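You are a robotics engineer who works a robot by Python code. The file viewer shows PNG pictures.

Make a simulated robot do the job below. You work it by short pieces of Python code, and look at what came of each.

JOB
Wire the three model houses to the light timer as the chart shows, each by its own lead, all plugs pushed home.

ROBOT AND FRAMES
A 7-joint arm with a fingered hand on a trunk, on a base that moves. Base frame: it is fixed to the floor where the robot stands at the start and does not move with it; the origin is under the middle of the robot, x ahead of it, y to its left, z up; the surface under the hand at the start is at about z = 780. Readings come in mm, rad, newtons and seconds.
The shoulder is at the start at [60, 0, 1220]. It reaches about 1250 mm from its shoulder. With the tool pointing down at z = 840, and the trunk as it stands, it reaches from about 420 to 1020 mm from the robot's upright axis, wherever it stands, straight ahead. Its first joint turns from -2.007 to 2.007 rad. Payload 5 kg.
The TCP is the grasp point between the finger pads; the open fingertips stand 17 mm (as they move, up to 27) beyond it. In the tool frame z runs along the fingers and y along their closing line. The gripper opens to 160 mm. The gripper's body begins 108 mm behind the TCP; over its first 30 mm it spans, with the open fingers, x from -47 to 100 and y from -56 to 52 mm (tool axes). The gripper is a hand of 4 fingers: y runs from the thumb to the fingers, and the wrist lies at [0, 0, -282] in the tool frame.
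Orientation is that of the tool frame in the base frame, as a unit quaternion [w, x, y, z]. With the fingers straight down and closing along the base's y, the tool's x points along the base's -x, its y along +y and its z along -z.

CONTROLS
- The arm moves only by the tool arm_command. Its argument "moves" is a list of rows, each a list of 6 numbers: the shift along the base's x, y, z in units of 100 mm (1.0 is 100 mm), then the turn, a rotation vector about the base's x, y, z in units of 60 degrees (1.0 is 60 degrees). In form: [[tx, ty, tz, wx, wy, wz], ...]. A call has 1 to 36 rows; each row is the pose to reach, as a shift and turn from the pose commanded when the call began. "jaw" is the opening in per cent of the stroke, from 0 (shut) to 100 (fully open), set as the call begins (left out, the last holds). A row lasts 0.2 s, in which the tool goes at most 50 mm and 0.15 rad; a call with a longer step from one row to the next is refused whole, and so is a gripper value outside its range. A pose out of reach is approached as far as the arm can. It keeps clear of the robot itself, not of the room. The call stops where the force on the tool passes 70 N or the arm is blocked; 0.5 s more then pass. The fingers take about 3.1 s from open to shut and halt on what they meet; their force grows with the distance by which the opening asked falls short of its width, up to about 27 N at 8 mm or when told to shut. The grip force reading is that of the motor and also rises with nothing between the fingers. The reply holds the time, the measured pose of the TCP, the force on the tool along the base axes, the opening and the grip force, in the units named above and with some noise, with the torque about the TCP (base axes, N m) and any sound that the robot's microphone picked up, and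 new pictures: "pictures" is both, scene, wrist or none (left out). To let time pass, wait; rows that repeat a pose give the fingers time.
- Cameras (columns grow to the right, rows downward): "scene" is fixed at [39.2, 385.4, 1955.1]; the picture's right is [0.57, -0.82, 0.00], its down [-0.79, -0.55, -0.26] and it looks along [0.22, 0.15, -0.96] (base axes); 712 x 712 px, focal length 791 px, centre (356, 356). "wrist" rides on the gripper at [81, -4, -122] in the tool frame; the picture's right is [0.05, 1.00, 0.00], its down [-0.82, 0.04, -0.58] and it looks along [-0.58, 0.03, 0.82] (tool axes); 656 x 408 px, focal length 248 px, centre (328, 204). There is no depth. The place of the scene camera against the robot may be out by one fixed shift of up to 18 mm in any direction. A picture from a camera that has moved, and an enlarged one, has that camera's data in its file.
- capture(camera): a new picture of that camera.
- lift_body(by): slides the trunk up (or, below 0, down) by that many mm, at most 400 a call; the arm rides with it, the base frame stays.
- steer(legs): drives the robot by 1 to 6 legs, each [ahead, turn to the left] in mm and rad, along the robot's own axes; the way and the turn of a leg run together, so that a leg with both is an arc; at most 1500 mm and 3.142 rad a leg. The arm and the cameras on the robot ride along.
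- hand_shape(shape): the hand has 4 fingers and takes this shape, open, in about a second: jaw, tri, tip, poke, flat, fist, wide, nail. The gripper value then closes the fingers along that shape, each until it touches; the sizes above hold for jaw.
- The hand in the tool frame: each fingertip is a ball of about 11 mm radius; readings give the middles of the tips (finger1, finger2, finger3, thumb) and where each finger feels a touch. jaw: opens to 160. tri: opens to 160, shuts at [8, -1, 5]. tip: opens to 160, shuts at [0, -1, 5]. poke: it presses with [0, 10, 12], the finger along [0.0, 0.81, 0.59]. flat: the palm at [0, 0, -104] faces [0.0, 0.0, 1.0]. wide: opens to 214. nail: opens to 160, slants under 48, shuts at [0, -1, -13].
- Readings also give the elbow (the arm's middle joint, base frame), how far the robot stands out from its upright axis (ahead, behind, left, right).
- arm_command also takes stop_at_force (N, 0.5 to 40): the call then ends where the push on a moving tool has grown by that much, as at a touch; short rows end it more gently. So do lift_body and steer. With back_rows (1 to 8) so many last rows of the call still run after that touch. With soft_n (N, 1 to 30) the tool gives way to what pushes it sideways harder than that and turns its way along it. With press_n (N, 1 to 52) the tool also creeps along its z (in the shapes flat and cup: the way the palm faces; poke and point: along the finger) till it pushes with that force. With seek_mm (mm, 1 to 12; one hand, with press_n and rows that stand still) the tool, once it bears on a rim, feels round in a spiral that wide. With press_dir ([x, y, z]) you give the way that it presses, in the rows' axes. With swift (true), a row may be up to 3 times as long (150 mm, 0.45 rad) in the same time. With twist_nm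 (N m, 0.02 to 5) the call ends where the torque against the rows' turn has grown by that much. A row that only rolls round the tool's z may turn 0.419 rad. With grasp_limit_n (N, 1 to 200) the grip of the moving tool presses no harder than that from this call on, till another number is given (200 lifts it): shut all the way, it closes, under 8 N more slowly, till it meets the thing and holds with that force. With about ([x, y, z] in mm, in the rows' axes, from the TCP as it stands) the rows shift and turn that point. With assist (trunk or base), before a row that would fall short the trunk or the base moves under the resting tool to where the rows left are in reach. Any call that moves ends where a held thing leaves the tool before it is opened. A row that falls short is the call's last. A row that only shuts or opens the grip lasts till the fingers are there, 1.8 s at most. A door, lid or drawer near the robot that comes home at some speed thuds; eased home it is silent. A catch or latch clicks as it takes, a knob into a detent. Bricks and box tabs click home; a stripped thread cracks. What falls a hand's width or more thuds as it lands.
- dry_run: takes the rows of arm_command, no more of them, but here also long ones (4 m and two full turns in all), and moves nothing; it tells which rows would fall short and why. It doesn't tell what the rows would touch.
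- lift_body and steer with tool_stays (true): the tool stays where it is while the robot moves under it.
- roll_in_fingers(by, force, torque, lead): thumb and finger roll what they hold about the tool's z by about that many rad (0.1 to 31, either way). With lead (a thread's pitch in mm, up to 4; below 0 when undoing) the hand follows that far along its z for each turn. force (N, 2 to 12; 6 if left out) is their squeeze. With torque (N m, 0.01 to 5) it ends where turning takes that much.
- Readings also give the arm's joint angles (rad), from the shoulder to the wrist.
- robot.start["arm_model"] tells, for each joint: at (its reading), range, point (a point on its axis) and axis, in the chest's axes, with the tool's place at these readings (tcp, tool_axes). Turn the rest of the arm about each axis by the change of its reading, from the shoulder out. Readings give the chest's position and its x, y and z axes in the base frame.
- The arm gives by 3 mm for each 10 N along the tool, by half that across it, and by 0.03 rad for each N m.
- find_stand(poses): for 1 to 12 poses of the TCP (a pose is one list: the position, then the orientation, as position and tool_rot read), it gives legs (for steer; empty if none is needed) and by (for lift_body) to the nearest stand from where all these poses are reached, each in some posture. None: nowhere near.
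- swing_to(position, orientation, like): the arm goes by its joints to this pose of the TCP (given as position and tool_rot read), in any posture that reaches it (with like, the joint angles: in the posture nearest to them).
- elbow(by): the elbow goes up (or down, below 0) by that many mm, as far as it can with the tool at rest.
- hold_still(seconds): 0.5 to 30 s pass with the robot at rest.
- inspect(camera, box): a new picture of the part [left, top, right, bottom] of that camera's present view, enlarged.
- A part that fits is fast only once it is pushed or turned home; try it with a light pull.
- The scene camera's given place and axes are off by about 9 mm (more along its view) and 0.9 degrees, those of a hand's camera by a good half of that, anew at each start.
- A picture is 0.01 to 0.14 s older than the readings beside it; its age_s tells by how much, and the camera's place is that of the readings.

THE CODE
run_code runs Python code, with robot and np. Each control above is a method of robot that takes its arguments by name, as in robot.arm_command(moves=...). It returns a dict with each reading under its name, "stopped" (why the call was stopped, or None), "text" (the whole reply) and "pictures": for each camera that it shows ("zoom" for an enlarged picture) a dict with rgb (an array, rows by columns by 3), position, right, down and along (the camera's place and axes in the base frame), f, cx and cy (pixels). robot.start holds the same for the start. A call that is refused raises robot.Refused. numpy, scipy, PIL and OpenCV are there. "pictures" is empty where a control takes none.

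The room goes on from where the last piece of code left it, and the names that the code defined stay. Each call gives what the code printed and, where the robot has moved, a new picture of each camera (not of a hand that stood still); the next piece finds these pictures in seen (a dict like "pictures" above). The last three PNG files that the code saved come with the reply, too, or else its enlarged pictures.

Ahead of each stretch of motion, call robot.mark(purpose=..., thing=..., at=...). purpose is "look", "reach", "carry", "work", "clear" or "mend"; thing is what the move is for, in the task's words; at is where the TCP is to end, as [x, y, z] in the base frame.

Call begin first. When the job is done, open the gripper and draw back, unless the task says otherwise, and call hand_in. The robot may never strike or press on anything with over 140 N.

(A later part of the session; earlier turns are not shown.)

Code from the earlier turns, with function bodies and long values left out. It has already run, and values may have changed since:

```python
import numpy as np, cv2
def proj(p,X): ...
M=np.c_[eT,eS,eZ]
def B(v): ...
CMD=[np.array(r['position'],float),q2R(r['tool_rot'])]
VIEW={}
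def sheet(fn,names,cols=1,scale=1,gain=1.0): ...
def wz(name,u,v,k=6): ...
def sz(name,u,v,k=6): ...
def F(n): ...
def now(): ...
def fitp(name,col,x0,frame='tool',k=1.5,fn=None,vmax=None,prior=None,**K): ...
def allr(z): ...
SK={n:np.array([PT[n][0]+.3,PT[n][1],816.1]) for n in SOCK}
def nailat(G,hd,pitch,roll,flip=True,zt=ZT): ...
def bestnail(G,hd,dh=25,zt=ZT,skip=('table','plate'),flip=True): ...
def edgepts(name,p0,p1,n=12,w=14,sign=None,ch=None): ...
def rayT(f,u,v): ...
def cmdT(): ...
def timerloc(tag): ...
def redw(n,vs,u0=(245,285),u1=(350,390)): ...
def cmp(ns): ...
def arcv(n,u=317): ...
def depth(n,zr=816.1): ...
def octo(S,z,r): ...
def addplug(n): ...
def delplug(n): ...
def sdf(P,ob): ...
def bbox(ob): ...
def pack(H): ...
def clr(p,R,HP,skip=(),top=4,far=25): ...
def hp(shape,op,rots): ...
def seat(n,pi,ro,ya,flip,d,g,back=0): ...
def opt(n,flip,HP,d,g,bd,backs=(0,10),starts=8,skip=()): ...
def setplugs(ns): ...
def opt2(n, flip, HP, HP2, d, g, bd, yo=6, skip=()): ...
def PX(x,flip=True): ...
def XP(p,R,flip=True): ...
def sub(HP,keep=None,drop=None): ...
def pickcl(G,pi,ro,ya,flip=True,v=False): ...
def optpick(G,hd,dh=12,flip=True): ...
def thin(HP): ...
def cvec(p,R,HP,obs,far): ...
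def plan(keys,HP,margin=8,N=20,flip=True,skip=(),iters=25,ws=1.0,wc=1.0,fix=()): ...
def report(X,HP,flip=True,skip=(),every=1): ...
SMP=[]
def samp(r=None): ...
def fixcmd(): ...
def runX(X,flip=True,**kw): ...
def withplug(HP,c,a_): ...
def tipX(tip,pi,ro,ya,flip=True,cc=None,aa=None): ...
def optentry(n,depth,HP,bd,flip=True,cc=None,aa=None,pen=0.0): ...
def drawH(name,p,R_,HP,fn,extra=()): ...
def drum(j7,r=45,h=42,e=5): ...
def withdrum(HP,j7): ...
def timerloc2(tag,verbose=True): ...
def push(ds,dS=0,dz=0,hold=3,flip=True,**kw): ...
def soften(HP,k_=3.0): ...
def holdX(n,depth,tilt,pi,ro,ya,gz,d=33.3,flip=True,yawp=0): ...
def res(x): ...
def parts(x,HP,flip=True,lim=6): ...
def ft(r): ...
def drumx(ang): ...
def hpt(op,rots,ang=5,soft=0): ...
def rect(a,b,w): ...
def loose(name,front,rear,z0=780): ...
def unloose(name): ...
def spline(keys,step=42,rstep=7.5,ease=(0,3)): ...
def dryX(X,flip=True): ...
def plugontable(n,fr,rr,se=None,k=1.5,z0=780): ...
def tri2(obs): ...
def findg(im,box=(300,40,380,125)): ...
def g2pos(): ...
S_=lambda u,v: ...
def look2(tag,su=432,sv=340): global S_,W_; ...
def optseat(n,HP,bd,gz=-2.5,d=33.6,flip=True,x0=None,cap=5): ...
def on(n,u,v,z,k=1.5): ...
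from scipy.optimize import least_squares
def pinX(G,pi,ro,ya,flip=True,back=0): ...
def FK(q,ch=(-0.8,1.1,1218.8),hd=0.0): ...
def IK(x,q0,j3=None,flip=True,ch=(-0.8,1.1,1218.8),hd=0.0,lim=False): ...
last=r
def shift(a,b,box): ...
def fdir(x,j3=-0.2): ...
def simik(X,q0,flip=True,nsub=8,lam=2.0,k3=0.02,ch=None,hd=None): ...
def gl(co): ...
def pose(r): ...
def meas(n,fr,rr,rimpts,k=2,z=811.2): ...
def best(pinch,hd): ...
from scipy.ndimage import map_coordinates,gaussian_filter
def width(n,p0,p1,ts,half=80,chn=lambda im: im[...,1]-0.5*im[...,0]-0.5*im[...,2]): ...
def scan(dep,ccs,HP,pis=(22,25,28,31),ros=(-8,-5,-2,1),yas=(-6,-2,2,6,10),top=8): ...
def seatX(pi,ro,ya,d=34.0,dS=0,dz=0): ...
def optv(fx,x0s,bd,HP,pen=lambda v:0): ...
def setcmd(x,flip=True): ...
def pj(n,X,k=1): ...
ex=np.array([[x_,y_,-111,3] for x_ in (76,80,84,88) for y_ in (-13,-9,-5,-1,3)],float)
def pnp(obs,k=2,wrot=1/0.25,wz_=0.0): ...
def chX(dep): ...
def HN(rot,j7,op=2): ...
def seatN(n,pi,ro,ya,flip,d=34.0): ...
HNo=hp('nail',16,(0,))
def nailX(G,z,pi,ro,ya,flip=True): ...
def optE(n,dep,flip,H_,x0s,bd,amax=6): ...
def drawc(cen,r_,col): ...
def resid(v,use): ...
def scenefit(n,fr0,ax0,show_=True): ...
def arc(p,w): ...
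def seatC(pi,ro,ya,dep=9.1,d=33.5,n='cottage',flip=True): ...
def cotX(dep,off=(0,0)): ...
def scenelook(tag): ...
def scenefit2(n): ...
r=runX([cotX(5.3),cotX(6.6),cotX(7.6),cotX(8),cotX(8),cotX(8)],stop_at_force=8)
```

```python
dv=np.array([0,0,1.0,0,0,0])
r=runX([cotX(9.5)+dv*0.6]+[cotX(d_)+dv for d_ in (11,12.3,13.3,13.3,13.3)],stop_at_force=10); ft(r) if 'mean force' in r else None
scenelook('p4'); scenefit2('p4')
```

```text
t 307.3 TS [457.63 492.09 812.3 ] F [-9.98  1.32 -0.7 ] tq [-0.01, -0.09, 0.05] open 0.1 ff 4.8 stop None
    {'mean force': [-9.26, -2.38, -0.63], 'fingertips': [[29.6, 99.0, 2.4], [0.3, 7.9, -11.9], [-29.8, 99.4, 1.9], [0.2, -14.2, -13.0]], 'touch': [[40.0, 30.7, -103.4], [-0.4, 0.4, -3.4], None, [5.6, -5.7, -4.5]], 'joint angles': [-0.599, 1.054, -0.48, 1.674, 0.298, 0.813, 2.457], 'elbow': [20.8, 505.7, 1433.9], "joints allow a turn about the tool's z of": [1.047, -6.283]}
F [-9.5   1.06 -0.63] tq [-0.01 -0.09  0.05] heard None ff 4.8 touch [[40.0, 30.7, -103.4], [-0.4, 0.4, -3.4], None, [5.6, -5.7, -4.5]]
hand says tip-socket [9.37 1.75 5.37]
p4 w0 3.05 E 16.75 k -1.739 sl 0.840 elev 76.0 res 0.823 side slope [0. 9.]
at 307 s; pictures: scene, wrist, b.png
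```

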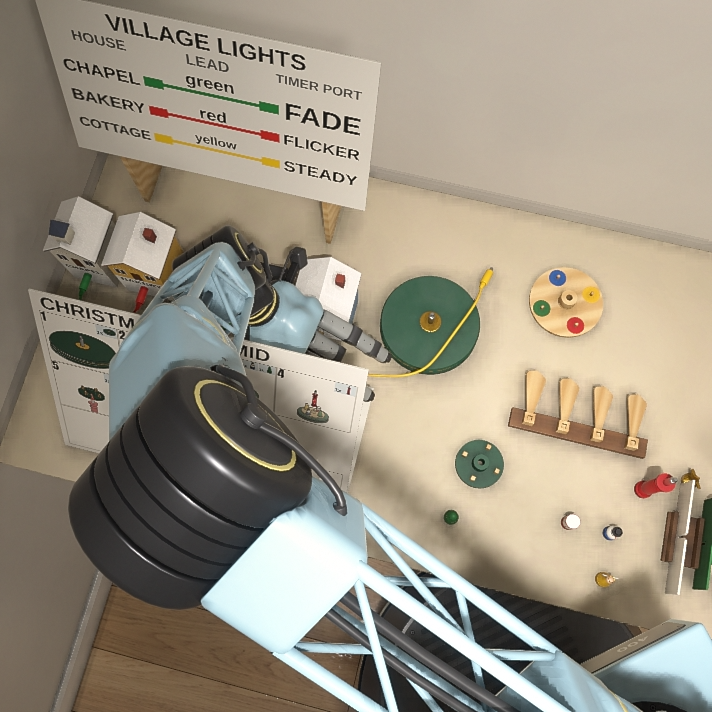

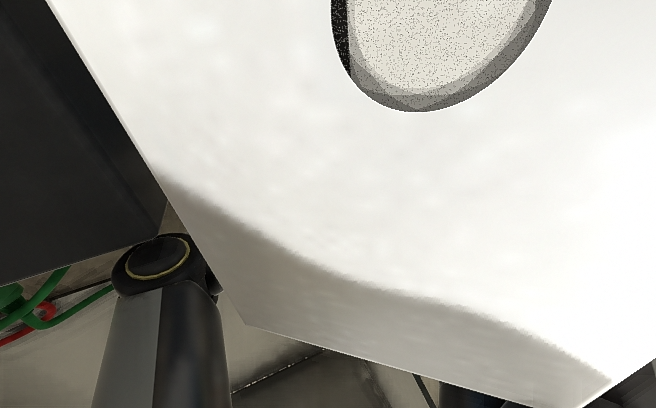

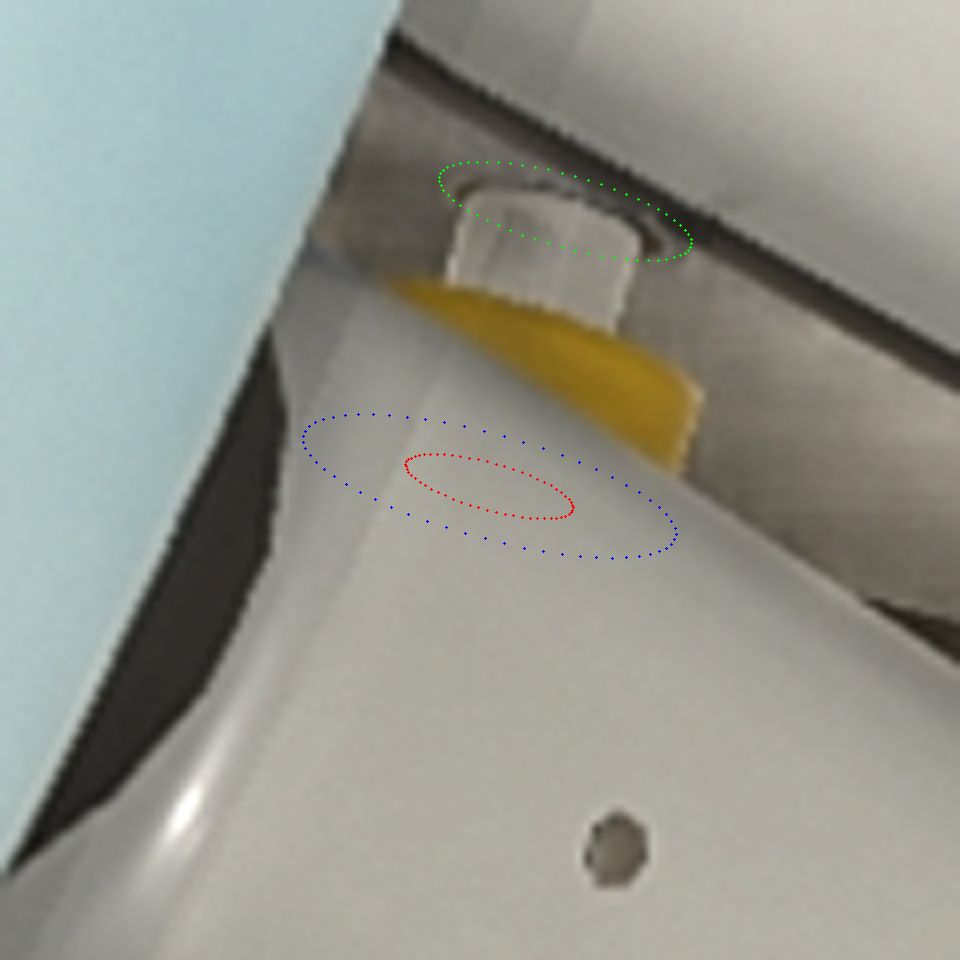

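```python
pn,Rn=now(); print(XP(pn,Rn).round(1),'contact',(pn+Rn@np.array([40,30.7,-103.4])).round(1))
ex2=np.array([[30,y_,z_,10.5] for y_,z_ in ((30,-104),(33,-102),(36,-100),(28,-108),(32,-108))],float)
HC2=withdrum(hp('nail',2,(14,)),2.44); HC2=(np.vstack([HC2[0],ex,ex2]),np.r_[HC2[1],['cam']*len(ex),['f1']*len(ex2)])
x0=XP(cmdT(),M.T@CMD[1]); print(x0.round(1),parts(np.r_[pn,x0[3:]],HC2,True,8))
for pi in (4.5,5.5,6.5):
    for ro in (-17,-21,-25):
        x=np.array([461.7,x0[1],x0[2],pi,ro,-10.5]); print(pi,ro,parts(x,HC2,True,8))
```

```text
[457.1 493.  812.6   3.2 -20.9 -10.6] contact [492.3 495.4 922.1]
[460.7 491.7 813.8   3.2 -21.  -10.5] [(-0.89, 'f1', 'cotroof'), (4.52, 'palm', 'cotroof')]
4.5 -17 [(-0.48, 'f1', 'cotroof'), (4.13, 'palm', 'cotroof')]
4.5 -21 [(-2.84, 'f1', 'cotroof'), (5.98, 'palm', 'cotroof')]
4.5 -25 [(-3.54, 'f1', 'cotroof')]
5.5 -17 [(1.03, 'f1', 'cotroof'), (4.91, 'palm', 'cotroof')]
5.5 -21 [(-1.09, 'f1', 'cotroof'), (5.95, 'wrist', 'placard'), (6.73, 'palm', 'cotroof')]
5.5 -25 [(-1.73, 'f1', 'cotroof'), (6.86, 'wrist', 'placard')]
6.5 -17 [(2.62, 'f1', 'cotroof'), (3.83, 'wrist', 'placard'), (5.6, 'palm', 'cotroof')]
6.5 -21 [(0.7, 'f1', 'cotroof'), (1.83, 'wrist', 'placard'), (7.45, 'palm', 'cotroof')]
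6.5 -25 [(0.08, 'f1', 'cotroof'), (2.61, 'wrist', 'placard')]
at 307 s; pictures: none, as the robot has not moved
```

```python
def about(x,v,g,flip=True):
    p_,R_=PX(x,flip); G_=p_+R_@g; R2=PX(np.r_[0,0,0,v],flip)[1]; return np.r_[G_-R2@g,v]
g_=np.array([0,-2.4,-4.0])
x1=about(x0,[6.2,-16.8,-10.3],g_)+[0,-0.3,0,0,0,0]
r=runX([x0+(x1-x0)*0.4,x0+(x1-x0)*0.8+[0.4,0,0,0,0,0]]+[x1+[d_,0,0,0,0,0] for d_ in (1.5,2.7,3.7,3.7,3.7)],stop_at_force=7); ft(r) if 'mean force' in r else None
scenelook('p5')
```

```text
t 308.9 TS [460.63 490.41 811.7 ] F [-8.09  0.39 -2.9 ] tq [-0.01, 0.05, 0.06] open 0.1 ff 5.3 stop None
    {'mean force': [-7.71, -1.73, -2.35], 'fingertips': [[29.8, 100.4, 2.1], [0.3, 7.9, -11.9], [-29.8, 99.4, 1.9], [0.2, -14.2, -13.0]], 'touch': [None, [1.3, 0.2, -4.7], None, [7.5, -6.5, -2.4]], 'joint angles': [-0.613, 1.026, -0.482, 1.737, 0.304, 0.7, 2.442], 'elbow': [12.9, 500.4, 1446.8], "joints allow a turn about the tool's z of": [1.047, -6.283], 'heard': 'snap'}
F [-7.82  1.11 -2.35] tq [-0.01  0.05  0.06] heard snap ff 5.3 touch [None, [1.3, 0.2, -4.7], None, [7.5, -6.5, -2.4]]
hand says tip-socket [12.39  2.74  8.14]
at 309 s; pictures: scene, wrist, b.png
```

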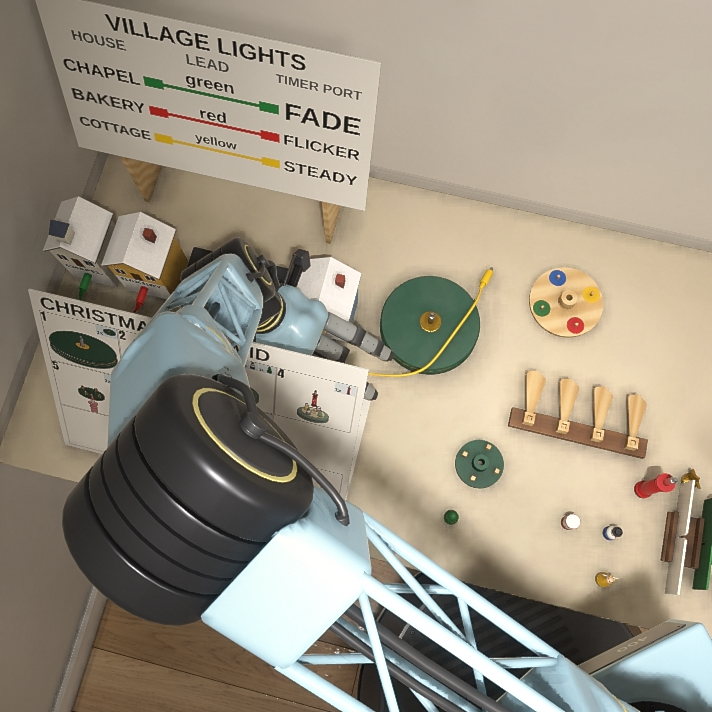

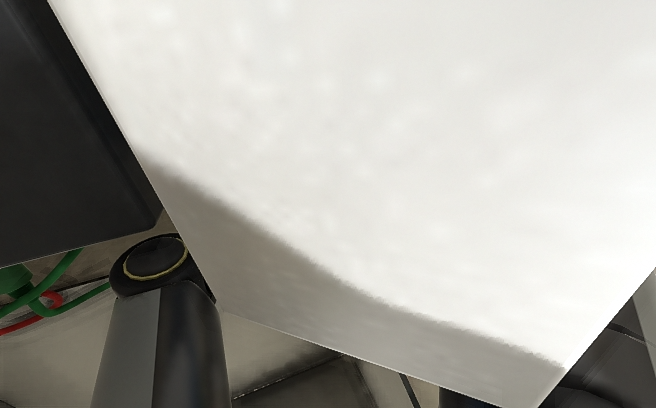

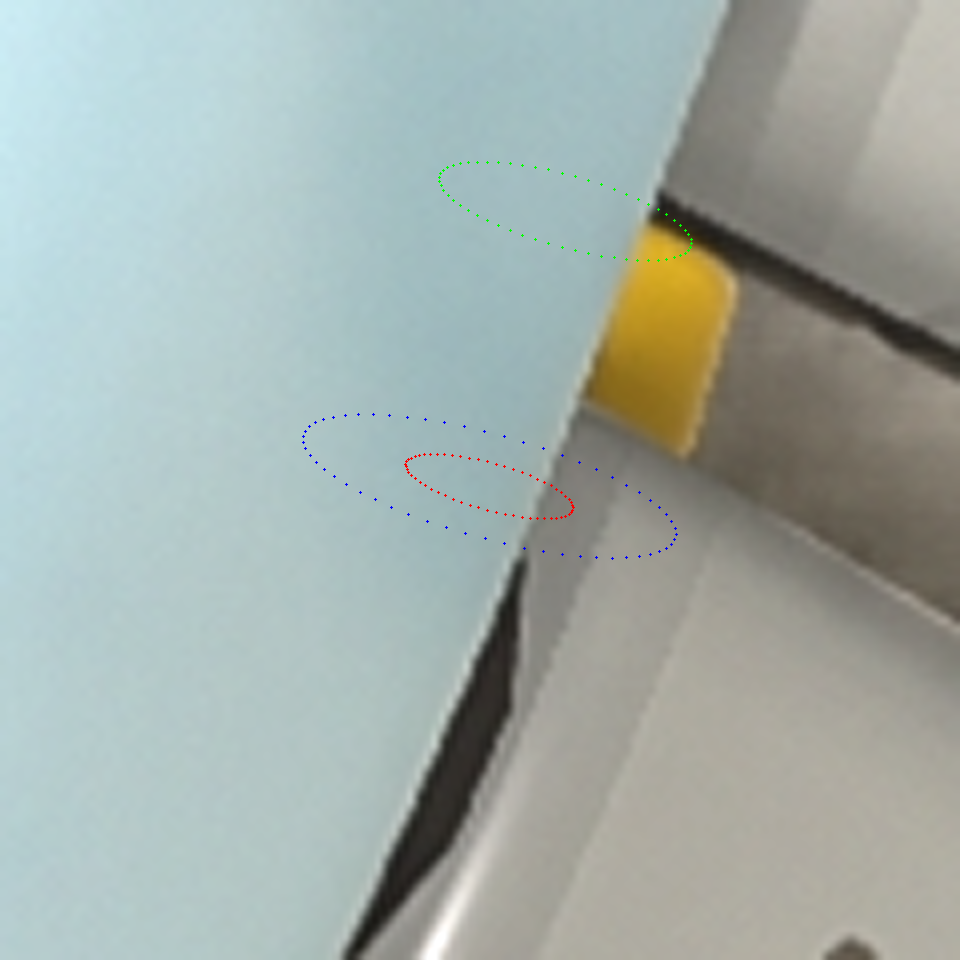

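```python
xq=x1+[3.7,0,0,0,0,0]
r=runX([xq-[d_,0,0.8*min(1,d_/4),0,0,0] for d_ in (2.5,5,6.5,7.2,7.2,7.2)],stop_at_force=13); ft(r) if 'mean force' in r else None
scenelook('p6')
sz('q1',478,290,6); sheet('a.png',['q1'],1,1.4,1.1)
```

```text
t 310.6 TS [457.31 491.24 812.9 ] F [ 0.71 -0.38 -0.1 ] tq [0.01, 0.04, 0.03] open 0.1 ff 3.3 stop None
    {'mean force': [0.54, 0.29, -0.2], 'fingertips': [[30.1, 105.9, -2.1], [0.3, 7.9, -11.9], [-30.1, 106.2, -1.9], [0.0, -14.3, -14.2]], 'touch': [None, [1.5, -0.2, -6.5], None, [7.2, -4.9, -2.3]], 'joint angles': [-0.627, 1.023, -0.487, 1.749, 0.305, 0.688, 2.452], 'elbow': [10.9, 498.3, 1451.8], "joints allow a turn about the tool's z of": [1.047, -6.283]}
F [ 0.61  0.08 -0.2 ] tq [0.01 0.04 0.03] heard None ff 3.3 touch [None, [1.5, -0.2, -6.5], None, [7.2, -4.9, -2.3]]
hand says tip-socket [8.94 2.94 8.15]
at 311 s; pictures: scene, wrist, b.png, a.png
```

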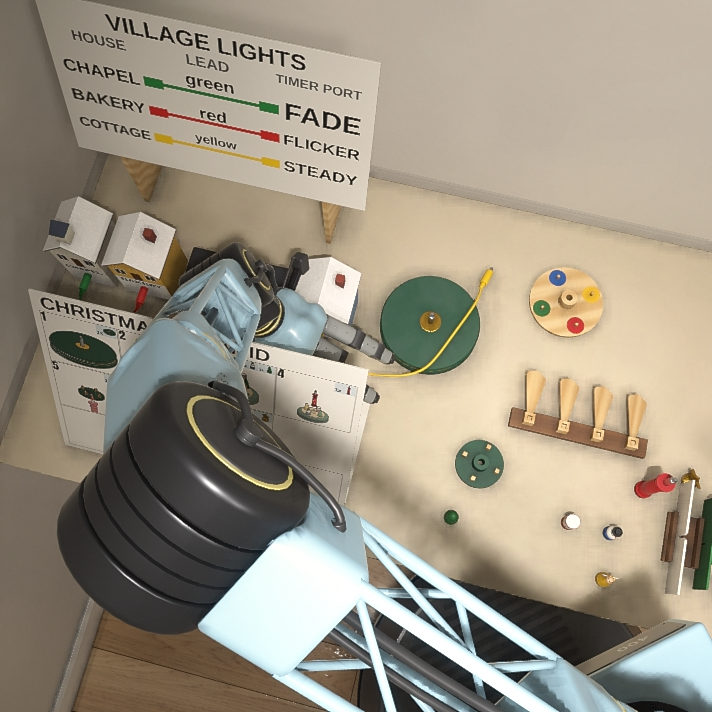

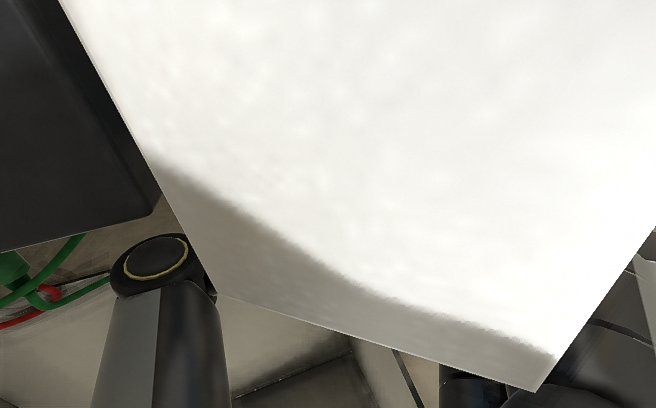

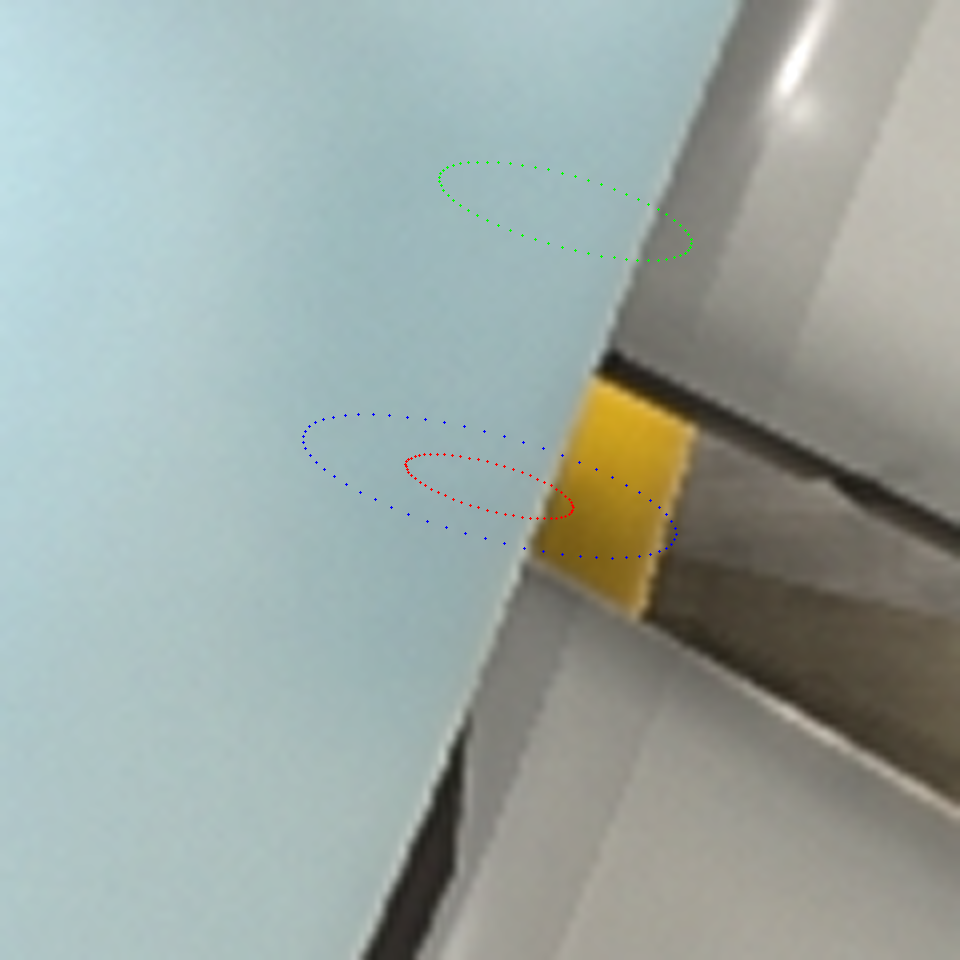

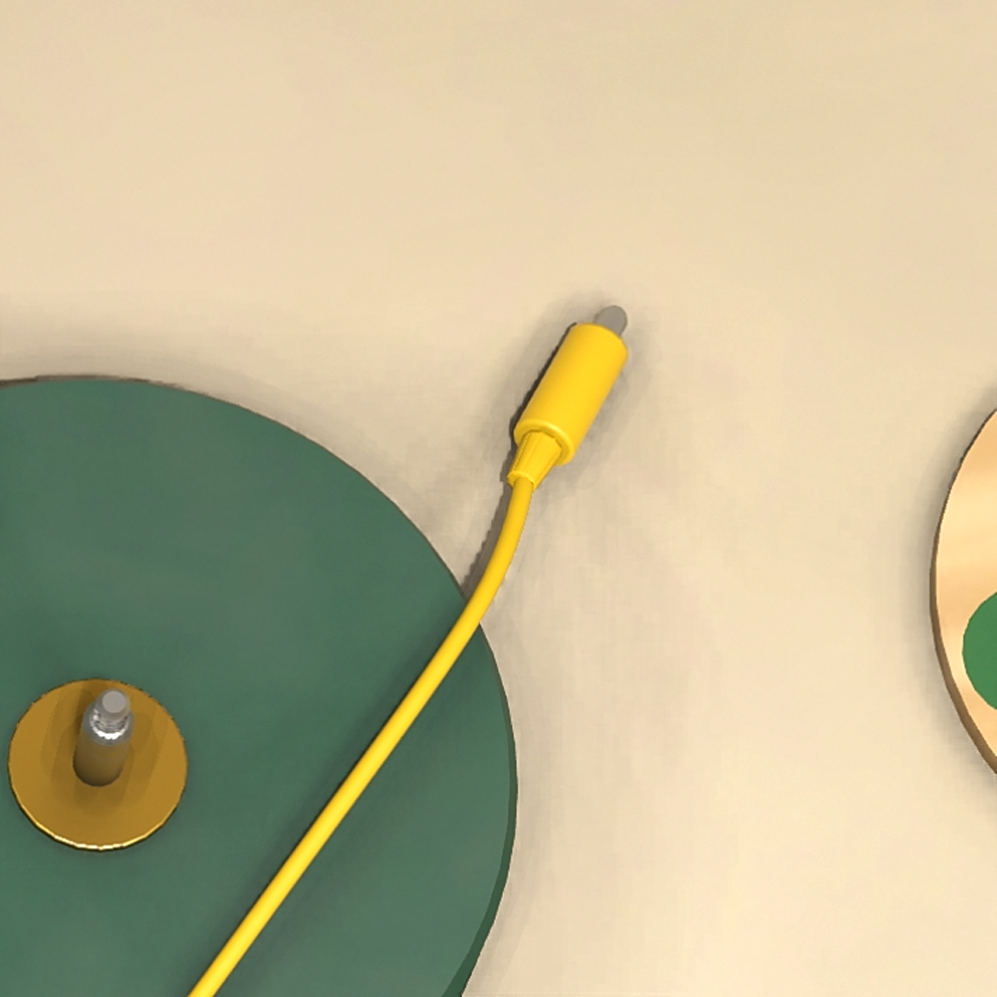

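```python
setplugs(['flicker','bakery','fade','chapel','cottage'])
fB=on('q1',601,340,786,1.4); print('front',fB.round(1))
for z in (786,789,792,795): 
    rB=on('q1',545,443,z,1.4); print(z,rB.round(1),np.linalg.norm(fB-rB).round(1),np.degrees(np.arctan2(*(fB-rB)[1::-1])).round(1))
rB=on('q1',545,443,791.5,1.4); uB=(fB-rB)/np.linalg.norm(fB-rB); hdB=np.degrees(np.arctan2(uB[1],uB[0])); GB=rB-8.5*uB; print(GB.round(1),hdB)
HOn=withdrum(hp('nail',13,(0,)),2.44); HOn=(np.vstack([HOn[0],ex,ex2]),np.r_[HOn[1],['cam']*len(ex),['f1']*len(ex2)])
x0=XP(cmdT(),M.T@CMD[1]); print(x0.round(1),parts(x0,HOn,True,8))
xr1=x0+[0.5,0,15,-2,0,0]; print(parts(xr1,HOn,True,8))
keys=[xr1,[452,470,845,-1,-16,-10],[448,430,885,-5,-15,-8],[455,385,935,-4,-10,0],[490,345,965,0,-4,25]]
XD=plan(keys,HOn,margin=11,N=12,ws=2.0); XD=np.array(XD[0] if isinstance(XD,tuple) else XD); report([x0]+list(XD),HOn)
```

```text
front [658.3 269.1 786. ]
786 [636.1 275.  786. ] 22.9 -14.8
789 [634.9 275.2 789. ] 24.4 -14.6
792 [633.7 275.4 792. ] 26.1 -14.3
795 [632.5 275.6 795. ] 28.1 -14.0
[625.8 277.4 793.3] -14.330158692448169
[457.4 491.6 812.7   6.2 -16.8 -10.3] [(0.37, 'wrist', 'placard'), (4.35, 'palm', 'cotroof'), (5.3, 'th', 's_cottage'), (5.43, 'th', 'p_cottage'), (5.53, 'f2', 's_cottage'), (5.93, 'f1', 'cotroof')]
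[]
0 [457.4, 491.6, 812.7, 6.2, -16.8, -10.3] [(0.37, 'wrist', 'placard'), (4.35, 'palm', 'cotroof')] mid 7.13
1 [457.9, 491.6, 827.7, 4.2, -16.8, -10.3] [(10.96, 'f1', 'cotroof'), (11.53, 'th', 'p_cottage')] mid 11.51
2 [460.8, 479.4, 838.7, 3.3, -15.7, -7.3] [(14.19, 'th', 'p_cottage'), (15.98, 'th', 's_cottage')] mid 12.84
3 [463.7, 467.2, 849.7, 2.4, -14.6, -4.4] [(10.52, 'th', 'cotroof'), (15.52, 'th', 'cot')] mid 10.39
4 [466.6, 454.9, 860.7, 1.6, -13.5, -1.4] [(10.73, 'th', 'cotroof'), (15.26, 'th', 'cot')] mid 11.11
5 [469.5, 442.7, 871.8, 0.9, -12.4, 1.5] [(10.8, 'th', 'cotroof'), (13.3, 'blk', 'placard')] mid 10.5
6 [472.4, 430.4, 883.1, 0.3, -11.3, 4.4] [(10.13, 'th', 'cotroof'), (10.14, 'blk', 'placard')] mid 8.82
7 [475.2, 418.2, 894.4, -0.1, -10.3, 7.4] [(10.13, 'blk', 'placard'), (10.79, 'th', 'cotroof')] mid 11.36
8 [477.9, 406.0, 906.0, -0.3, -9.2, 10.3] [(12.78, 'blk', 'placard'), (20.47, 'th', 'cotroof')] mid 14.12
9 [480.4, 393.8, 917.6, -0.4, -8.2, 13.2] [(15.6, 'blk', 'placard'), (35.2, 'th', 'cotroof')] mid 18.55
10 [482.9, 381.6, 929.4, -0.4, -7.1, 16.2] [(22.95, 'palm', 'placard'), (51.73, 'th', 'cotroof')] mid 23.22
11 [485.3, 369.4, 941.2, -0.3, -6.1, 19.1] [(23.59, 'palm', 'placard'), (69.04, 'th', 'cotroof')] mid 24.74
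12 [487.7, 357.2, 953.1, -0.2, -5.0, 22.1] [(27.34, 'palm', 'placard')] mid 32.33
13 [490.0, 345.0, 965.0, 0.0, -4.0, 25.0] [(39.6, 'palm', 'placard')] mid 32.33
at 311 s; pictures: none, as the robot has not moved
```

```python
def airX(G,pi,ro,ya,flip,g=(0,-2.3,-5.0)):
    R_=PX(np.array([0,0,0,pi,ro,ya],float),flip)[1]; return np.r_[np.array(G)-R_@np.array(g),pi,ro,ya]
HN12=hp('nail',3,(8,13))
for ya in (-14,-20,-26):
    for ro in (6,10,14):
        x=airX(GB,-3,ro,ya,False); print(ya,ro,x[:3].round(1),parts(x,HNo,False,9),parts(x,HN12,False,9))
xBp=airX(GB+[0,0,19],-3,11,-21,False); xBf=XP(*PX(xBp,False),True); print(xBf.round(1))
if xBf[5]<0: xBf[5]+=360
XG=spline([xr1]+list(XD[2::2])+[[560,305,945,0,-2,85],[612,283,875,xBf[3],xBf[4]*0.7,142],xBf],step=24,rstep=7.6,ease=(1,3)); print(len(XG)); report(XG,HOn)
dryX(XG)
```

```text
-14 6 [626.3 280.2 788.6] [(3.53, 'f2', 'disc'), (8.3, 'th', 'table')] [(-4.93, 'f1', 'disc'), (3.84, 'f2', 'disc'), (4.99, 'f3', 'table'), (8.11, 'f1', 'table'), (8.97, 'th', 'table')]
-14 10 [626.3 280.5 788.8] [(4.72, 'f2', 'disc'), (6.85, 'th', 'table')] [(-2.16, 'f1', 'disc'), (4.72, 'f2', 'disc'), (7.98, 'th', 'table')]
-14 14 [626.4 280.8 789. ] [(4.03, 'th', 'table'), (6.11, 'f2', 'disc')] [(1.48, 'f1', 'disc'), (5.61, 'th', 'table'), (5.86, 'f2', 'disc')]
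-20 6 [626.6 280.1 788.6] [(7.75, 'f2', 'disc'), (8.3, 'th', 'table')] [(3.5, 'f1', 'disc'), (4.99, 'f3', 'table'), (7.44, 'f2', 'disc'), (8.11, 'f1', 'table'), (8.97, 'th', 'table')]
-20 10 [626.7 280.4 788.8] [(6.85, 'th', 'table'), (8.4, 'f2', 'disc')] [(6.03, 'f1', 'disc'), (7.98, 'th', 'table'), (8.07, 'f2', 'disc')]
-20 14 [626.8 280.7 789. ] [(4.03, 'th', 'table'), (8.89, 'f2', 'disc')] [(5.61, 'th', 'table'), (8.93, 'f2', 'disc')]
-26 6 [626.8 280.  788.6] [(8.3, 'th', 'table')] [(4.99, 'f3', 'table'), (8.11, 'f1', 'table'), (8.97, 'th', 'table')]
-26 10 [627.  280.3 788.8] [(6.85, 'th', 'table')] [(7.98, 'th', 'table')]
-26 14 [627.1 280.6 789. ] [(4.03, 'th', 'table')] [(5.61, 'th', 'table')]
[626.8 280.5 807.9   3.  -11.  159. ]
29
0 [460.0, 482.9, 835.6, 3.6, -16.0, -8.2] [(12.34, 'th', 'p_cottage'), (13.96, 'th', 's_cottage')] mid 13.28
1 [464.1, 465.4, 851.3, 2.3, -14.4, -3.9] [(10.25, 'th', 'cotroof'), (15.48, 'th', 'cot')] mid 10.65
2 [468.3, 447.9, 867.0, 1.2, -12.9, 0.3] [(11.14, 'th', 'cotroof'), (14.68, 'blk', 'placard')] mid 10.64
3 [472.4, 430.6, 882.9, 0.4, -11.4, 4.4] [(10.12, 'th', 'cotroof'), (10.19, 'blk', 'placard')] mid 8.82
4 [476.2, 413.4, 899.0, -0.2, -9.8, 8.5] [(11.23, 'blk', 'placard'), (13.62, 'th', 'cotroof')] mid 12.87
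5 [479.9, 396.3, 915.3, -0.4, -8.4, 12.6] [(15.19, 'blk', 'placard'), (31.99, 'th', 'cotroof')] mid 18.51
6 [483.5, 379.2, 931.5, -0.4, -6.9, 16.9] [(23.19, 'palm', 'placard'), (54.92, 'th', 'cotroof')] mid 23.47
7 [486.3, 362.4, 948.3, -0.2, -5.5, 20.5] [(24.95, 'palm', 'placard')] mid 29.6
8 [489.8, 345.5, 964.6, -0.0, -4.0, 24.8] [(38.98, 'palm', 'placard')] mid 25
9 [497.9, 331.9, 973.3, 0.1, -2.9, 32.2] [(25, '', '')] mid 25
10 [506.8, 324.3, 974.3, 0.0, -2.2, 39.7] [(25, '', '')] mid 25
11 [515.9, 319.2, 972.1, -0.1, -1.9, 47.3] [(25, '', '')] mid 25
12 [525.1, 315.4, 968.1, -0.1, -1.6, 54.8] [(25, '', '')] mid 25
13 [534.2, 312.3, 963.1, -0.2, -1.6, 62.4] [(25, '', '')] mid 25
14 [543.1, 309.8, 957.4, -0.2, -1.6, 70.0] [(25, '', '')] mid 25
15 [551.7, 307.4, 951.2, -0.1, -1.8, 77.5] [(25, '', '')] mid 25
16 [560.1, 305.0, 944.9, 0.0, -2.0, 85.1] [(25, '', '')] mid 25
17 [568.0, 302.4, 938.6, 0.2, -2.4, 92.6] [(25, '', '')] mid 25
18 [575.5, 299.6, 932.2, 0.5, -2.9, 100.1] [(25, '', '')] mid 25
19 [582.7, 296.6, 925.4, 0.9, -3.5, 107.7] [(25, '', '')] mid 25
20 [589.5, 293.5, 917.9, 1.4, -4.2, 115.2] [(25, '', '')] mid 25
21 [596.0, 290.4, 909.2, 1.8, -5.0, 122.7] [(25, '', '')] mid 25
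22 [602.3, 287.3, 898.7, 2.3, -5.9, 130.2] [(25, '', '')] mid 25
23 [608.4, 284.4, 885.2, 2.8, -7.0, 137.6] [(25, '', '')] mid 25
24 [614.6, 282.2, 866.2, 3.1, -8.2, 145.1] [(25, '', '')] mid 25
25 [620.0, 281.0, 843.0, 3.2, -9.4, 151.5] [(25, '', '')] mid 25
26 [623.5, 280.7, 825.5, 3.1, -10.2, 155.4] [(31.24, 'th', 'disc'), (42.59, 'th', 'platter')] mid 25.46
27 [625.7, 280.5, 813.7, 3.0, -10.7, 157.8] [(21.11, 'f2', 'disc'), (33.77, 'th', 'platter')] mid 19.12
28 [626.8, 280.5, 807.9, 3.0, -11.0, 159.0] [(17.29, 'f2', 'disc'), (29.26, 'th', 'platter')] mid 19.12
every row is in reach
fingertips at the last pose, as now bent (base frame): [[458.0, 587.0, 831.0], [488.0, 489.0, 820.0], [518.0, 587.0, 828.0], [488.0, 467.0, 818.0]]
at 311 s; pictures: scene, wrist
```

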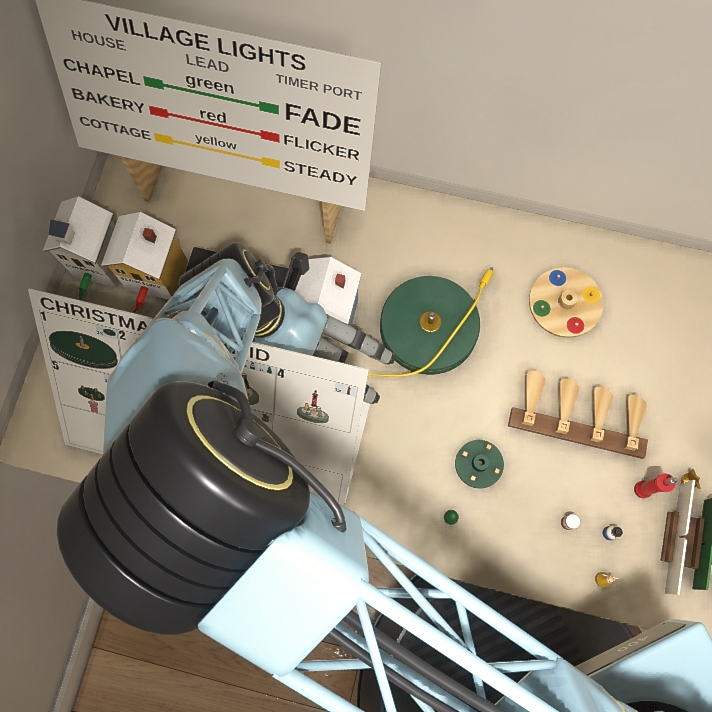

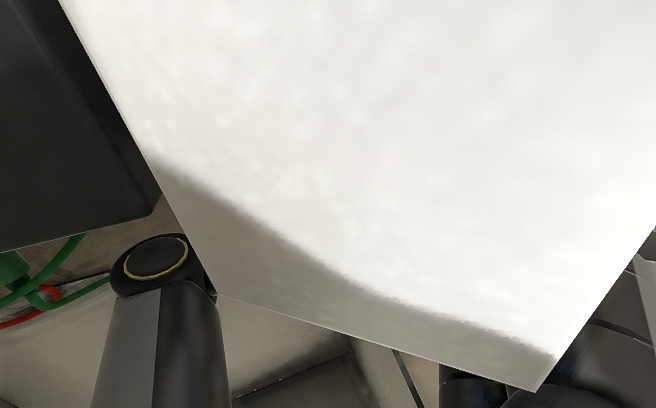

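```python
robot.mark(purpose='clear',thing='yellow lead plug in the COTTAGE socket',at=[float(v) for v in B(xr1[:3])])
r=runX([x0+[0.5,0,0,-0.3,0,0],x0+[0.7,0,1.5,-0.7,0,0],x0+[0.7,0,7,-1.4,0,0],xr1],jaw=10,stop_at_force=5)
if not r['stopped']:
    robot.mark(purpose='reach',thing='free plug of the yellow lead',at=[float(v) for v in B(GB)])
    r=runX(XG); SMP.clear(); samp(last)
    wz('r1',330,215,3.5); sheet('a.png',['r1'],1,2,1.1)
    sz('r2',300,325,5); sheet('b.png',['r2'],1,1.5,1.3)
```

```text
t 312.1 TS [457.73 491.51 826.6 ] F [ 0.37  1.25 -0.2 ] tq [0.04, -0.01, -0.03] open 15.9 ff 0.0 stop None
    {'fingertips': [[30.3, 122.5, -13.8], [-0.2, 18.0, -11.5], [-29.9, 120.7, -11.9], [-0.1, -21.5, -13.7]], 'joint angles': [-0.606, 0.997, -0.48, 1.745, 0.311, 0.726, 2.433], 'elbow': [18.7, 490.5, 1460.7], "joints allow a turn about the tool's z of": [1.222, -6.283]}
t 318.3 TS [625.56 279.39 807.5 ] F [-0.27 -0.43  0.1 ] tq [-0.01, 0.03, -0.01] open 16.3 ff 0.1 stop None
    {'fingertips': [[30.4, 124.8, -14.8], [-0.2, 18.0, -11.5], [-29.4, 125.0, -14.3], [-0.1, -21.5, -13.7]], 'joint angles': [0.703, 0.942, 0.424, 1.93, -0.555, 0.288, -0.461], 'elbow': [427.4, 208.9, 1486.9], "joints allow a turn about the tool's z of": [4.887, -3.142]}
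n 2 last [-1.4 -0.3  0.1  0.2 -0.1  0.1] [-1.2 -1.1 -0.4  0.1 -0.2  0.2] mean [-1.29 -0.71 -0.14  0.15 -0.15  0.12]
at 318 s; pictures: scene, wrist, a.png, b.png
```

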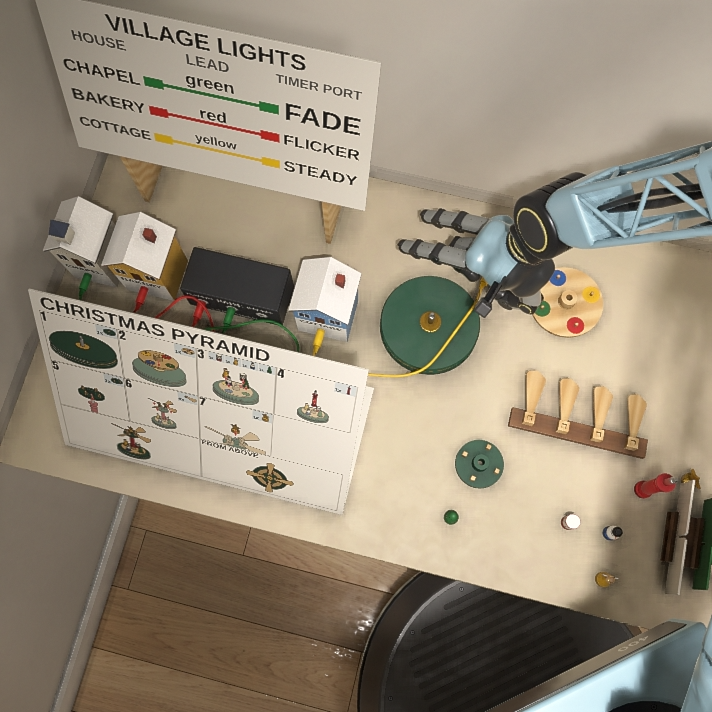

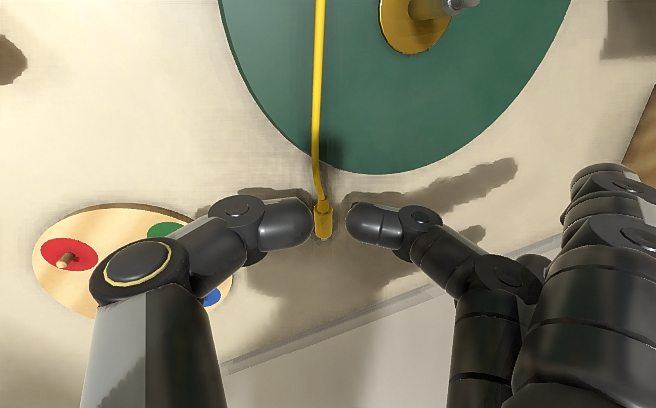

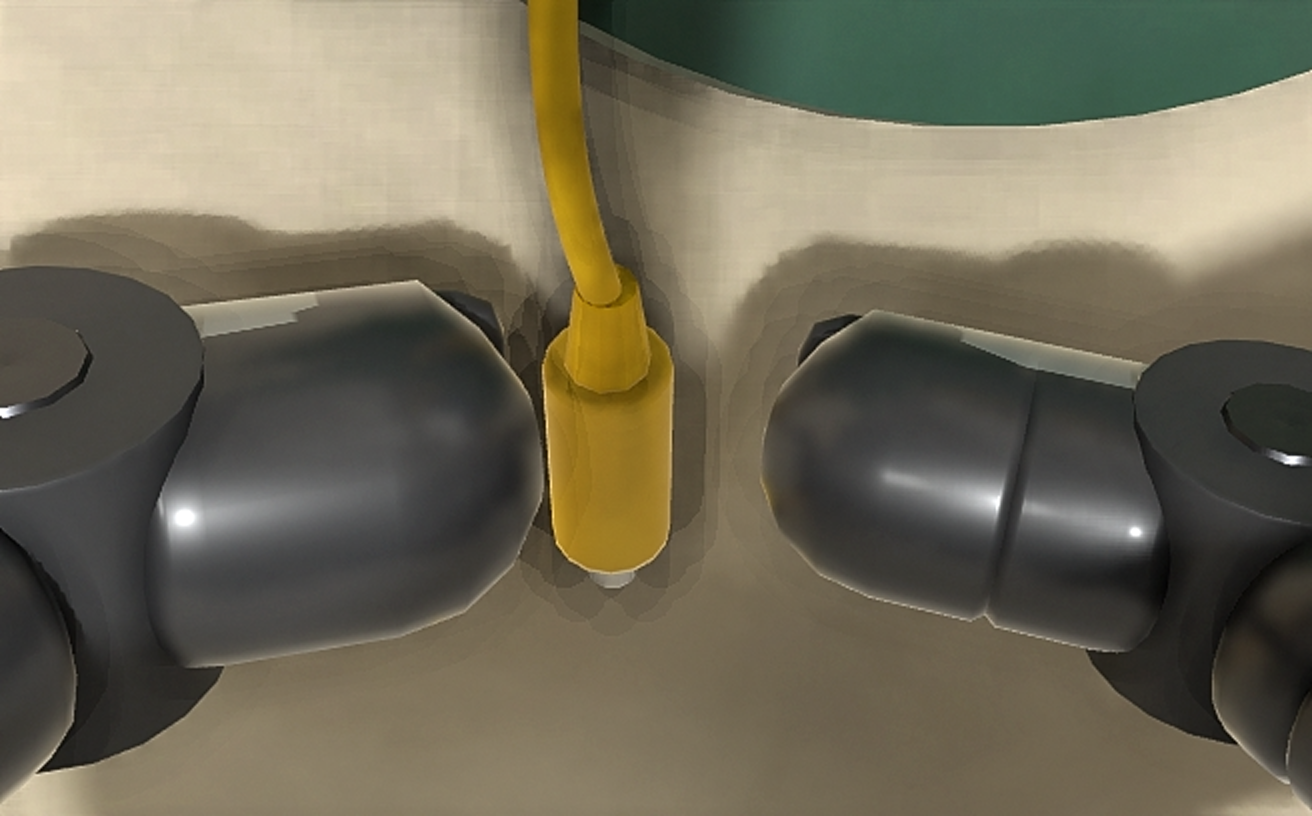

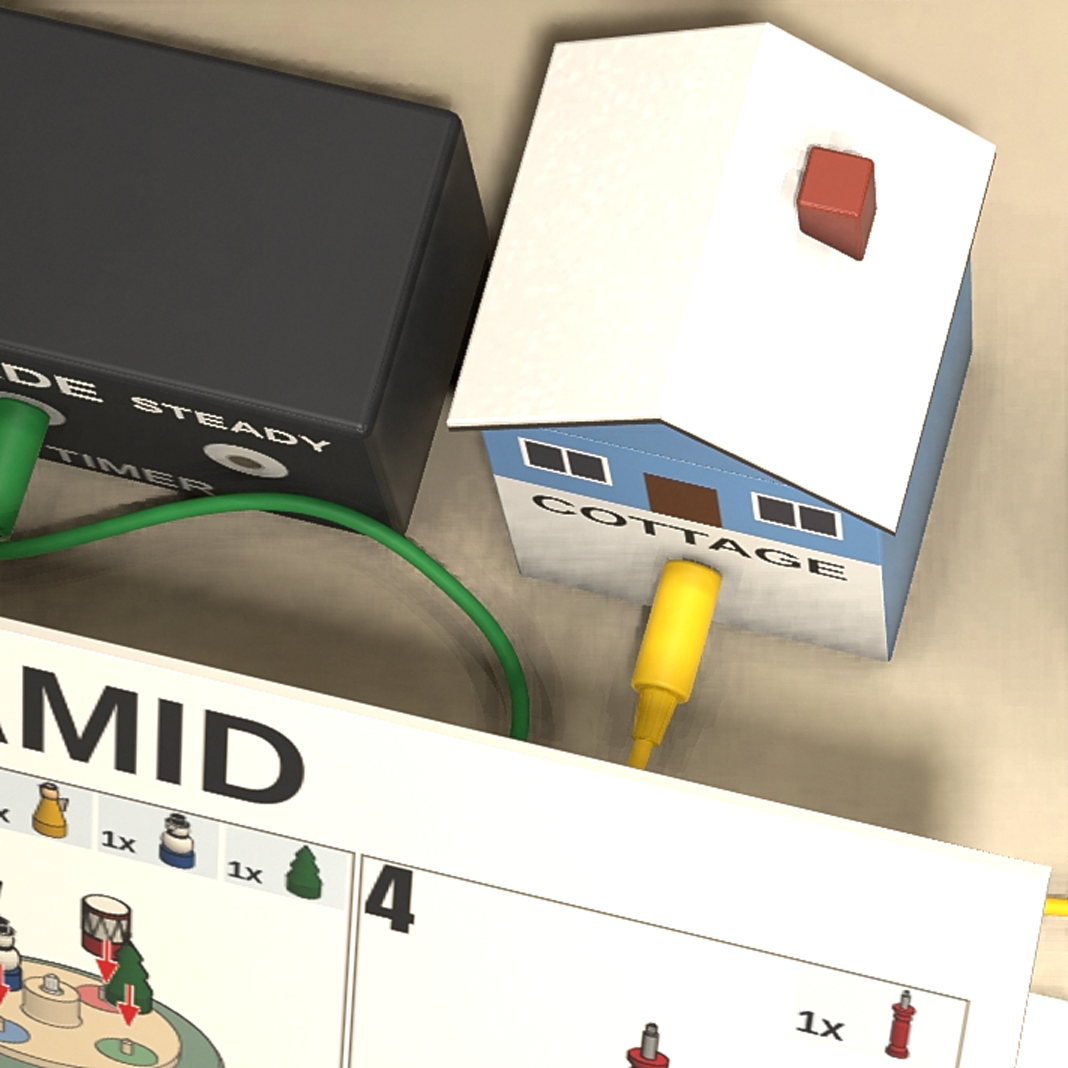

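```python
wz('r3',323,219,6)
pn,Rn=now(); print(XP(pn,Rn,False).round(1), XP(cmdT(),M.T@CMD[1],False).round(1))
ct=Rn.T@(fB-pn); at=Rn.T@uB; print(ct.round(1),at.round(2))
c,a_,xx=fitp('r3','yellow',x0=[*ct,np.arctan2(at[1],at[0]),np.arcsin(at[2])],fn='o.png',k=2)
print('world front',(pn+Rn@c).round(1),'rear',(pn+Rn@(c-26*a_)).round(1),'axis',(Rn@a_).round(3))
print(tri2([('q1',545/1.4,443/1.4),('r1',608/2,362/2)]),tri2([('q1',522/1.4,481/1.4),('r1',607/2,287/2)]))
```

```text
[625.4 280.2 807.9  -2.9  11.3 -20.9] [626.8 280.5 807.9  -3.   11.  -21. ]
[-35.8  -2.9  20. ] [-0.98  0.07  0.18]
r3 front [-35.25, -3.1, 19.8] yaw 177.2 pitch 14.9 tip [-43.94, -2.68, 22.12] d35 [-1.5, -4.7, 10.8] n 89 cost 3.9 k [] sd [0.31, 0.03, 0.31] [0.11 0.67]
world front [657.7 269.1 786.1] rear [633.7 275.3 793.7] axis [ 0.93 -0.24 -0.29]
(array([632.61, 275.52, 794.68]), [0.0, 0.0]) (array([623.48, 278.13, 797.13]), [0.1, 0.1])
at 318 s; pictures: o.png
```

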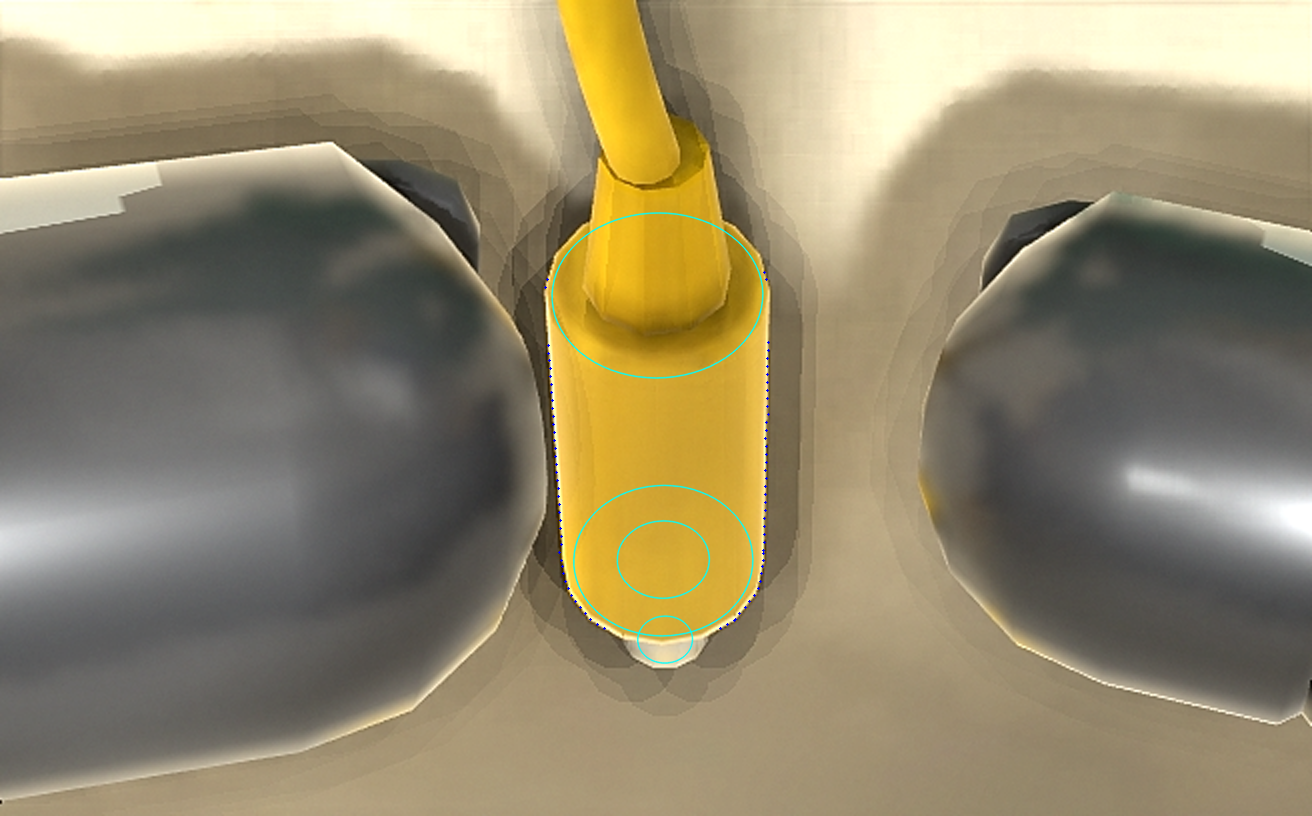

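```python
x0=XP(cmdT(),M.T@CMD[1],False); p_,R_=PX(x0,False)
Gc=p_+R_@(c-34.2*a_)
x1=airX(Gc,-7,10,-20,False,g=(0,-2.3,-5.3)); print(x1.round(1),parts(x1,HNo,False,12),parts(x1,HN12,False,12))
r=runX([x0+(x1-x0)*k for k in (0.3,0.62,0.88,1.0)],flip=False,stop_at_force=3)
wz('r4',329,225,6); sheet('a.png',['r4'],1,2,1.1)
p2_,R2_=PX(x1,False); cc=R2_.T@(p_+R_@c-p2_); aa=R2_.T@R_@a_
c,a_,xx=fitp('r4','yellow',x0=[*cc,np.arctan2(aa[1],aa[0]),np.arcsin(aa[2])],fn='o.png',k=2); print(cc.round(1),'rear',(c-26*a_).round(1))
```

```text
[627.9 280.8 791.3  -7.   10.  -20. ] [(9.25, 'th', 'table'), (10.78, 'f2', 'disc')] [(9.53, 'f1', 'disc'), (10.38, 'th', 'table'), (10.95, 'f2', 'disc')]
t 319.5 TS [628.03 279.42 789.8 ] F [-0.36  0.46 -0.1 ] tq [0.01, 0.02, 0.0] open 16.3 ff 0.0 stop None
    {'fingertips': [[30.4, 124.8, -14.8], [-0.2, 18.0, -11.5], [-29.4, 125.0, -14.3], [-0.1, -21.5, -13.7]], 'joint angles': [0.764, 1.016, 0.499, 1.866, -0.572, 0.389, -0.503], 'elbow': [452.1, 190.8, 1454.1], "joints allow a turn about the tool's z of": [4.887, -2.967]}
r4 front [-34.17, -1.95, 0.9] yaw 177.8 pitch 10.5 tip [-43.02, -1.61, 2.54] d35 [0.2, -3.3, -5.5] n 104 cost 3.6 k [] sd [0.28, 0.02, 0.25] [0.09 0.8 ]
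[-33.6  -1.1   1.1] rear [-8.6 -2.9 -3.8]
at 320 s; pictures: scene, wrist, a.png, o.png
```

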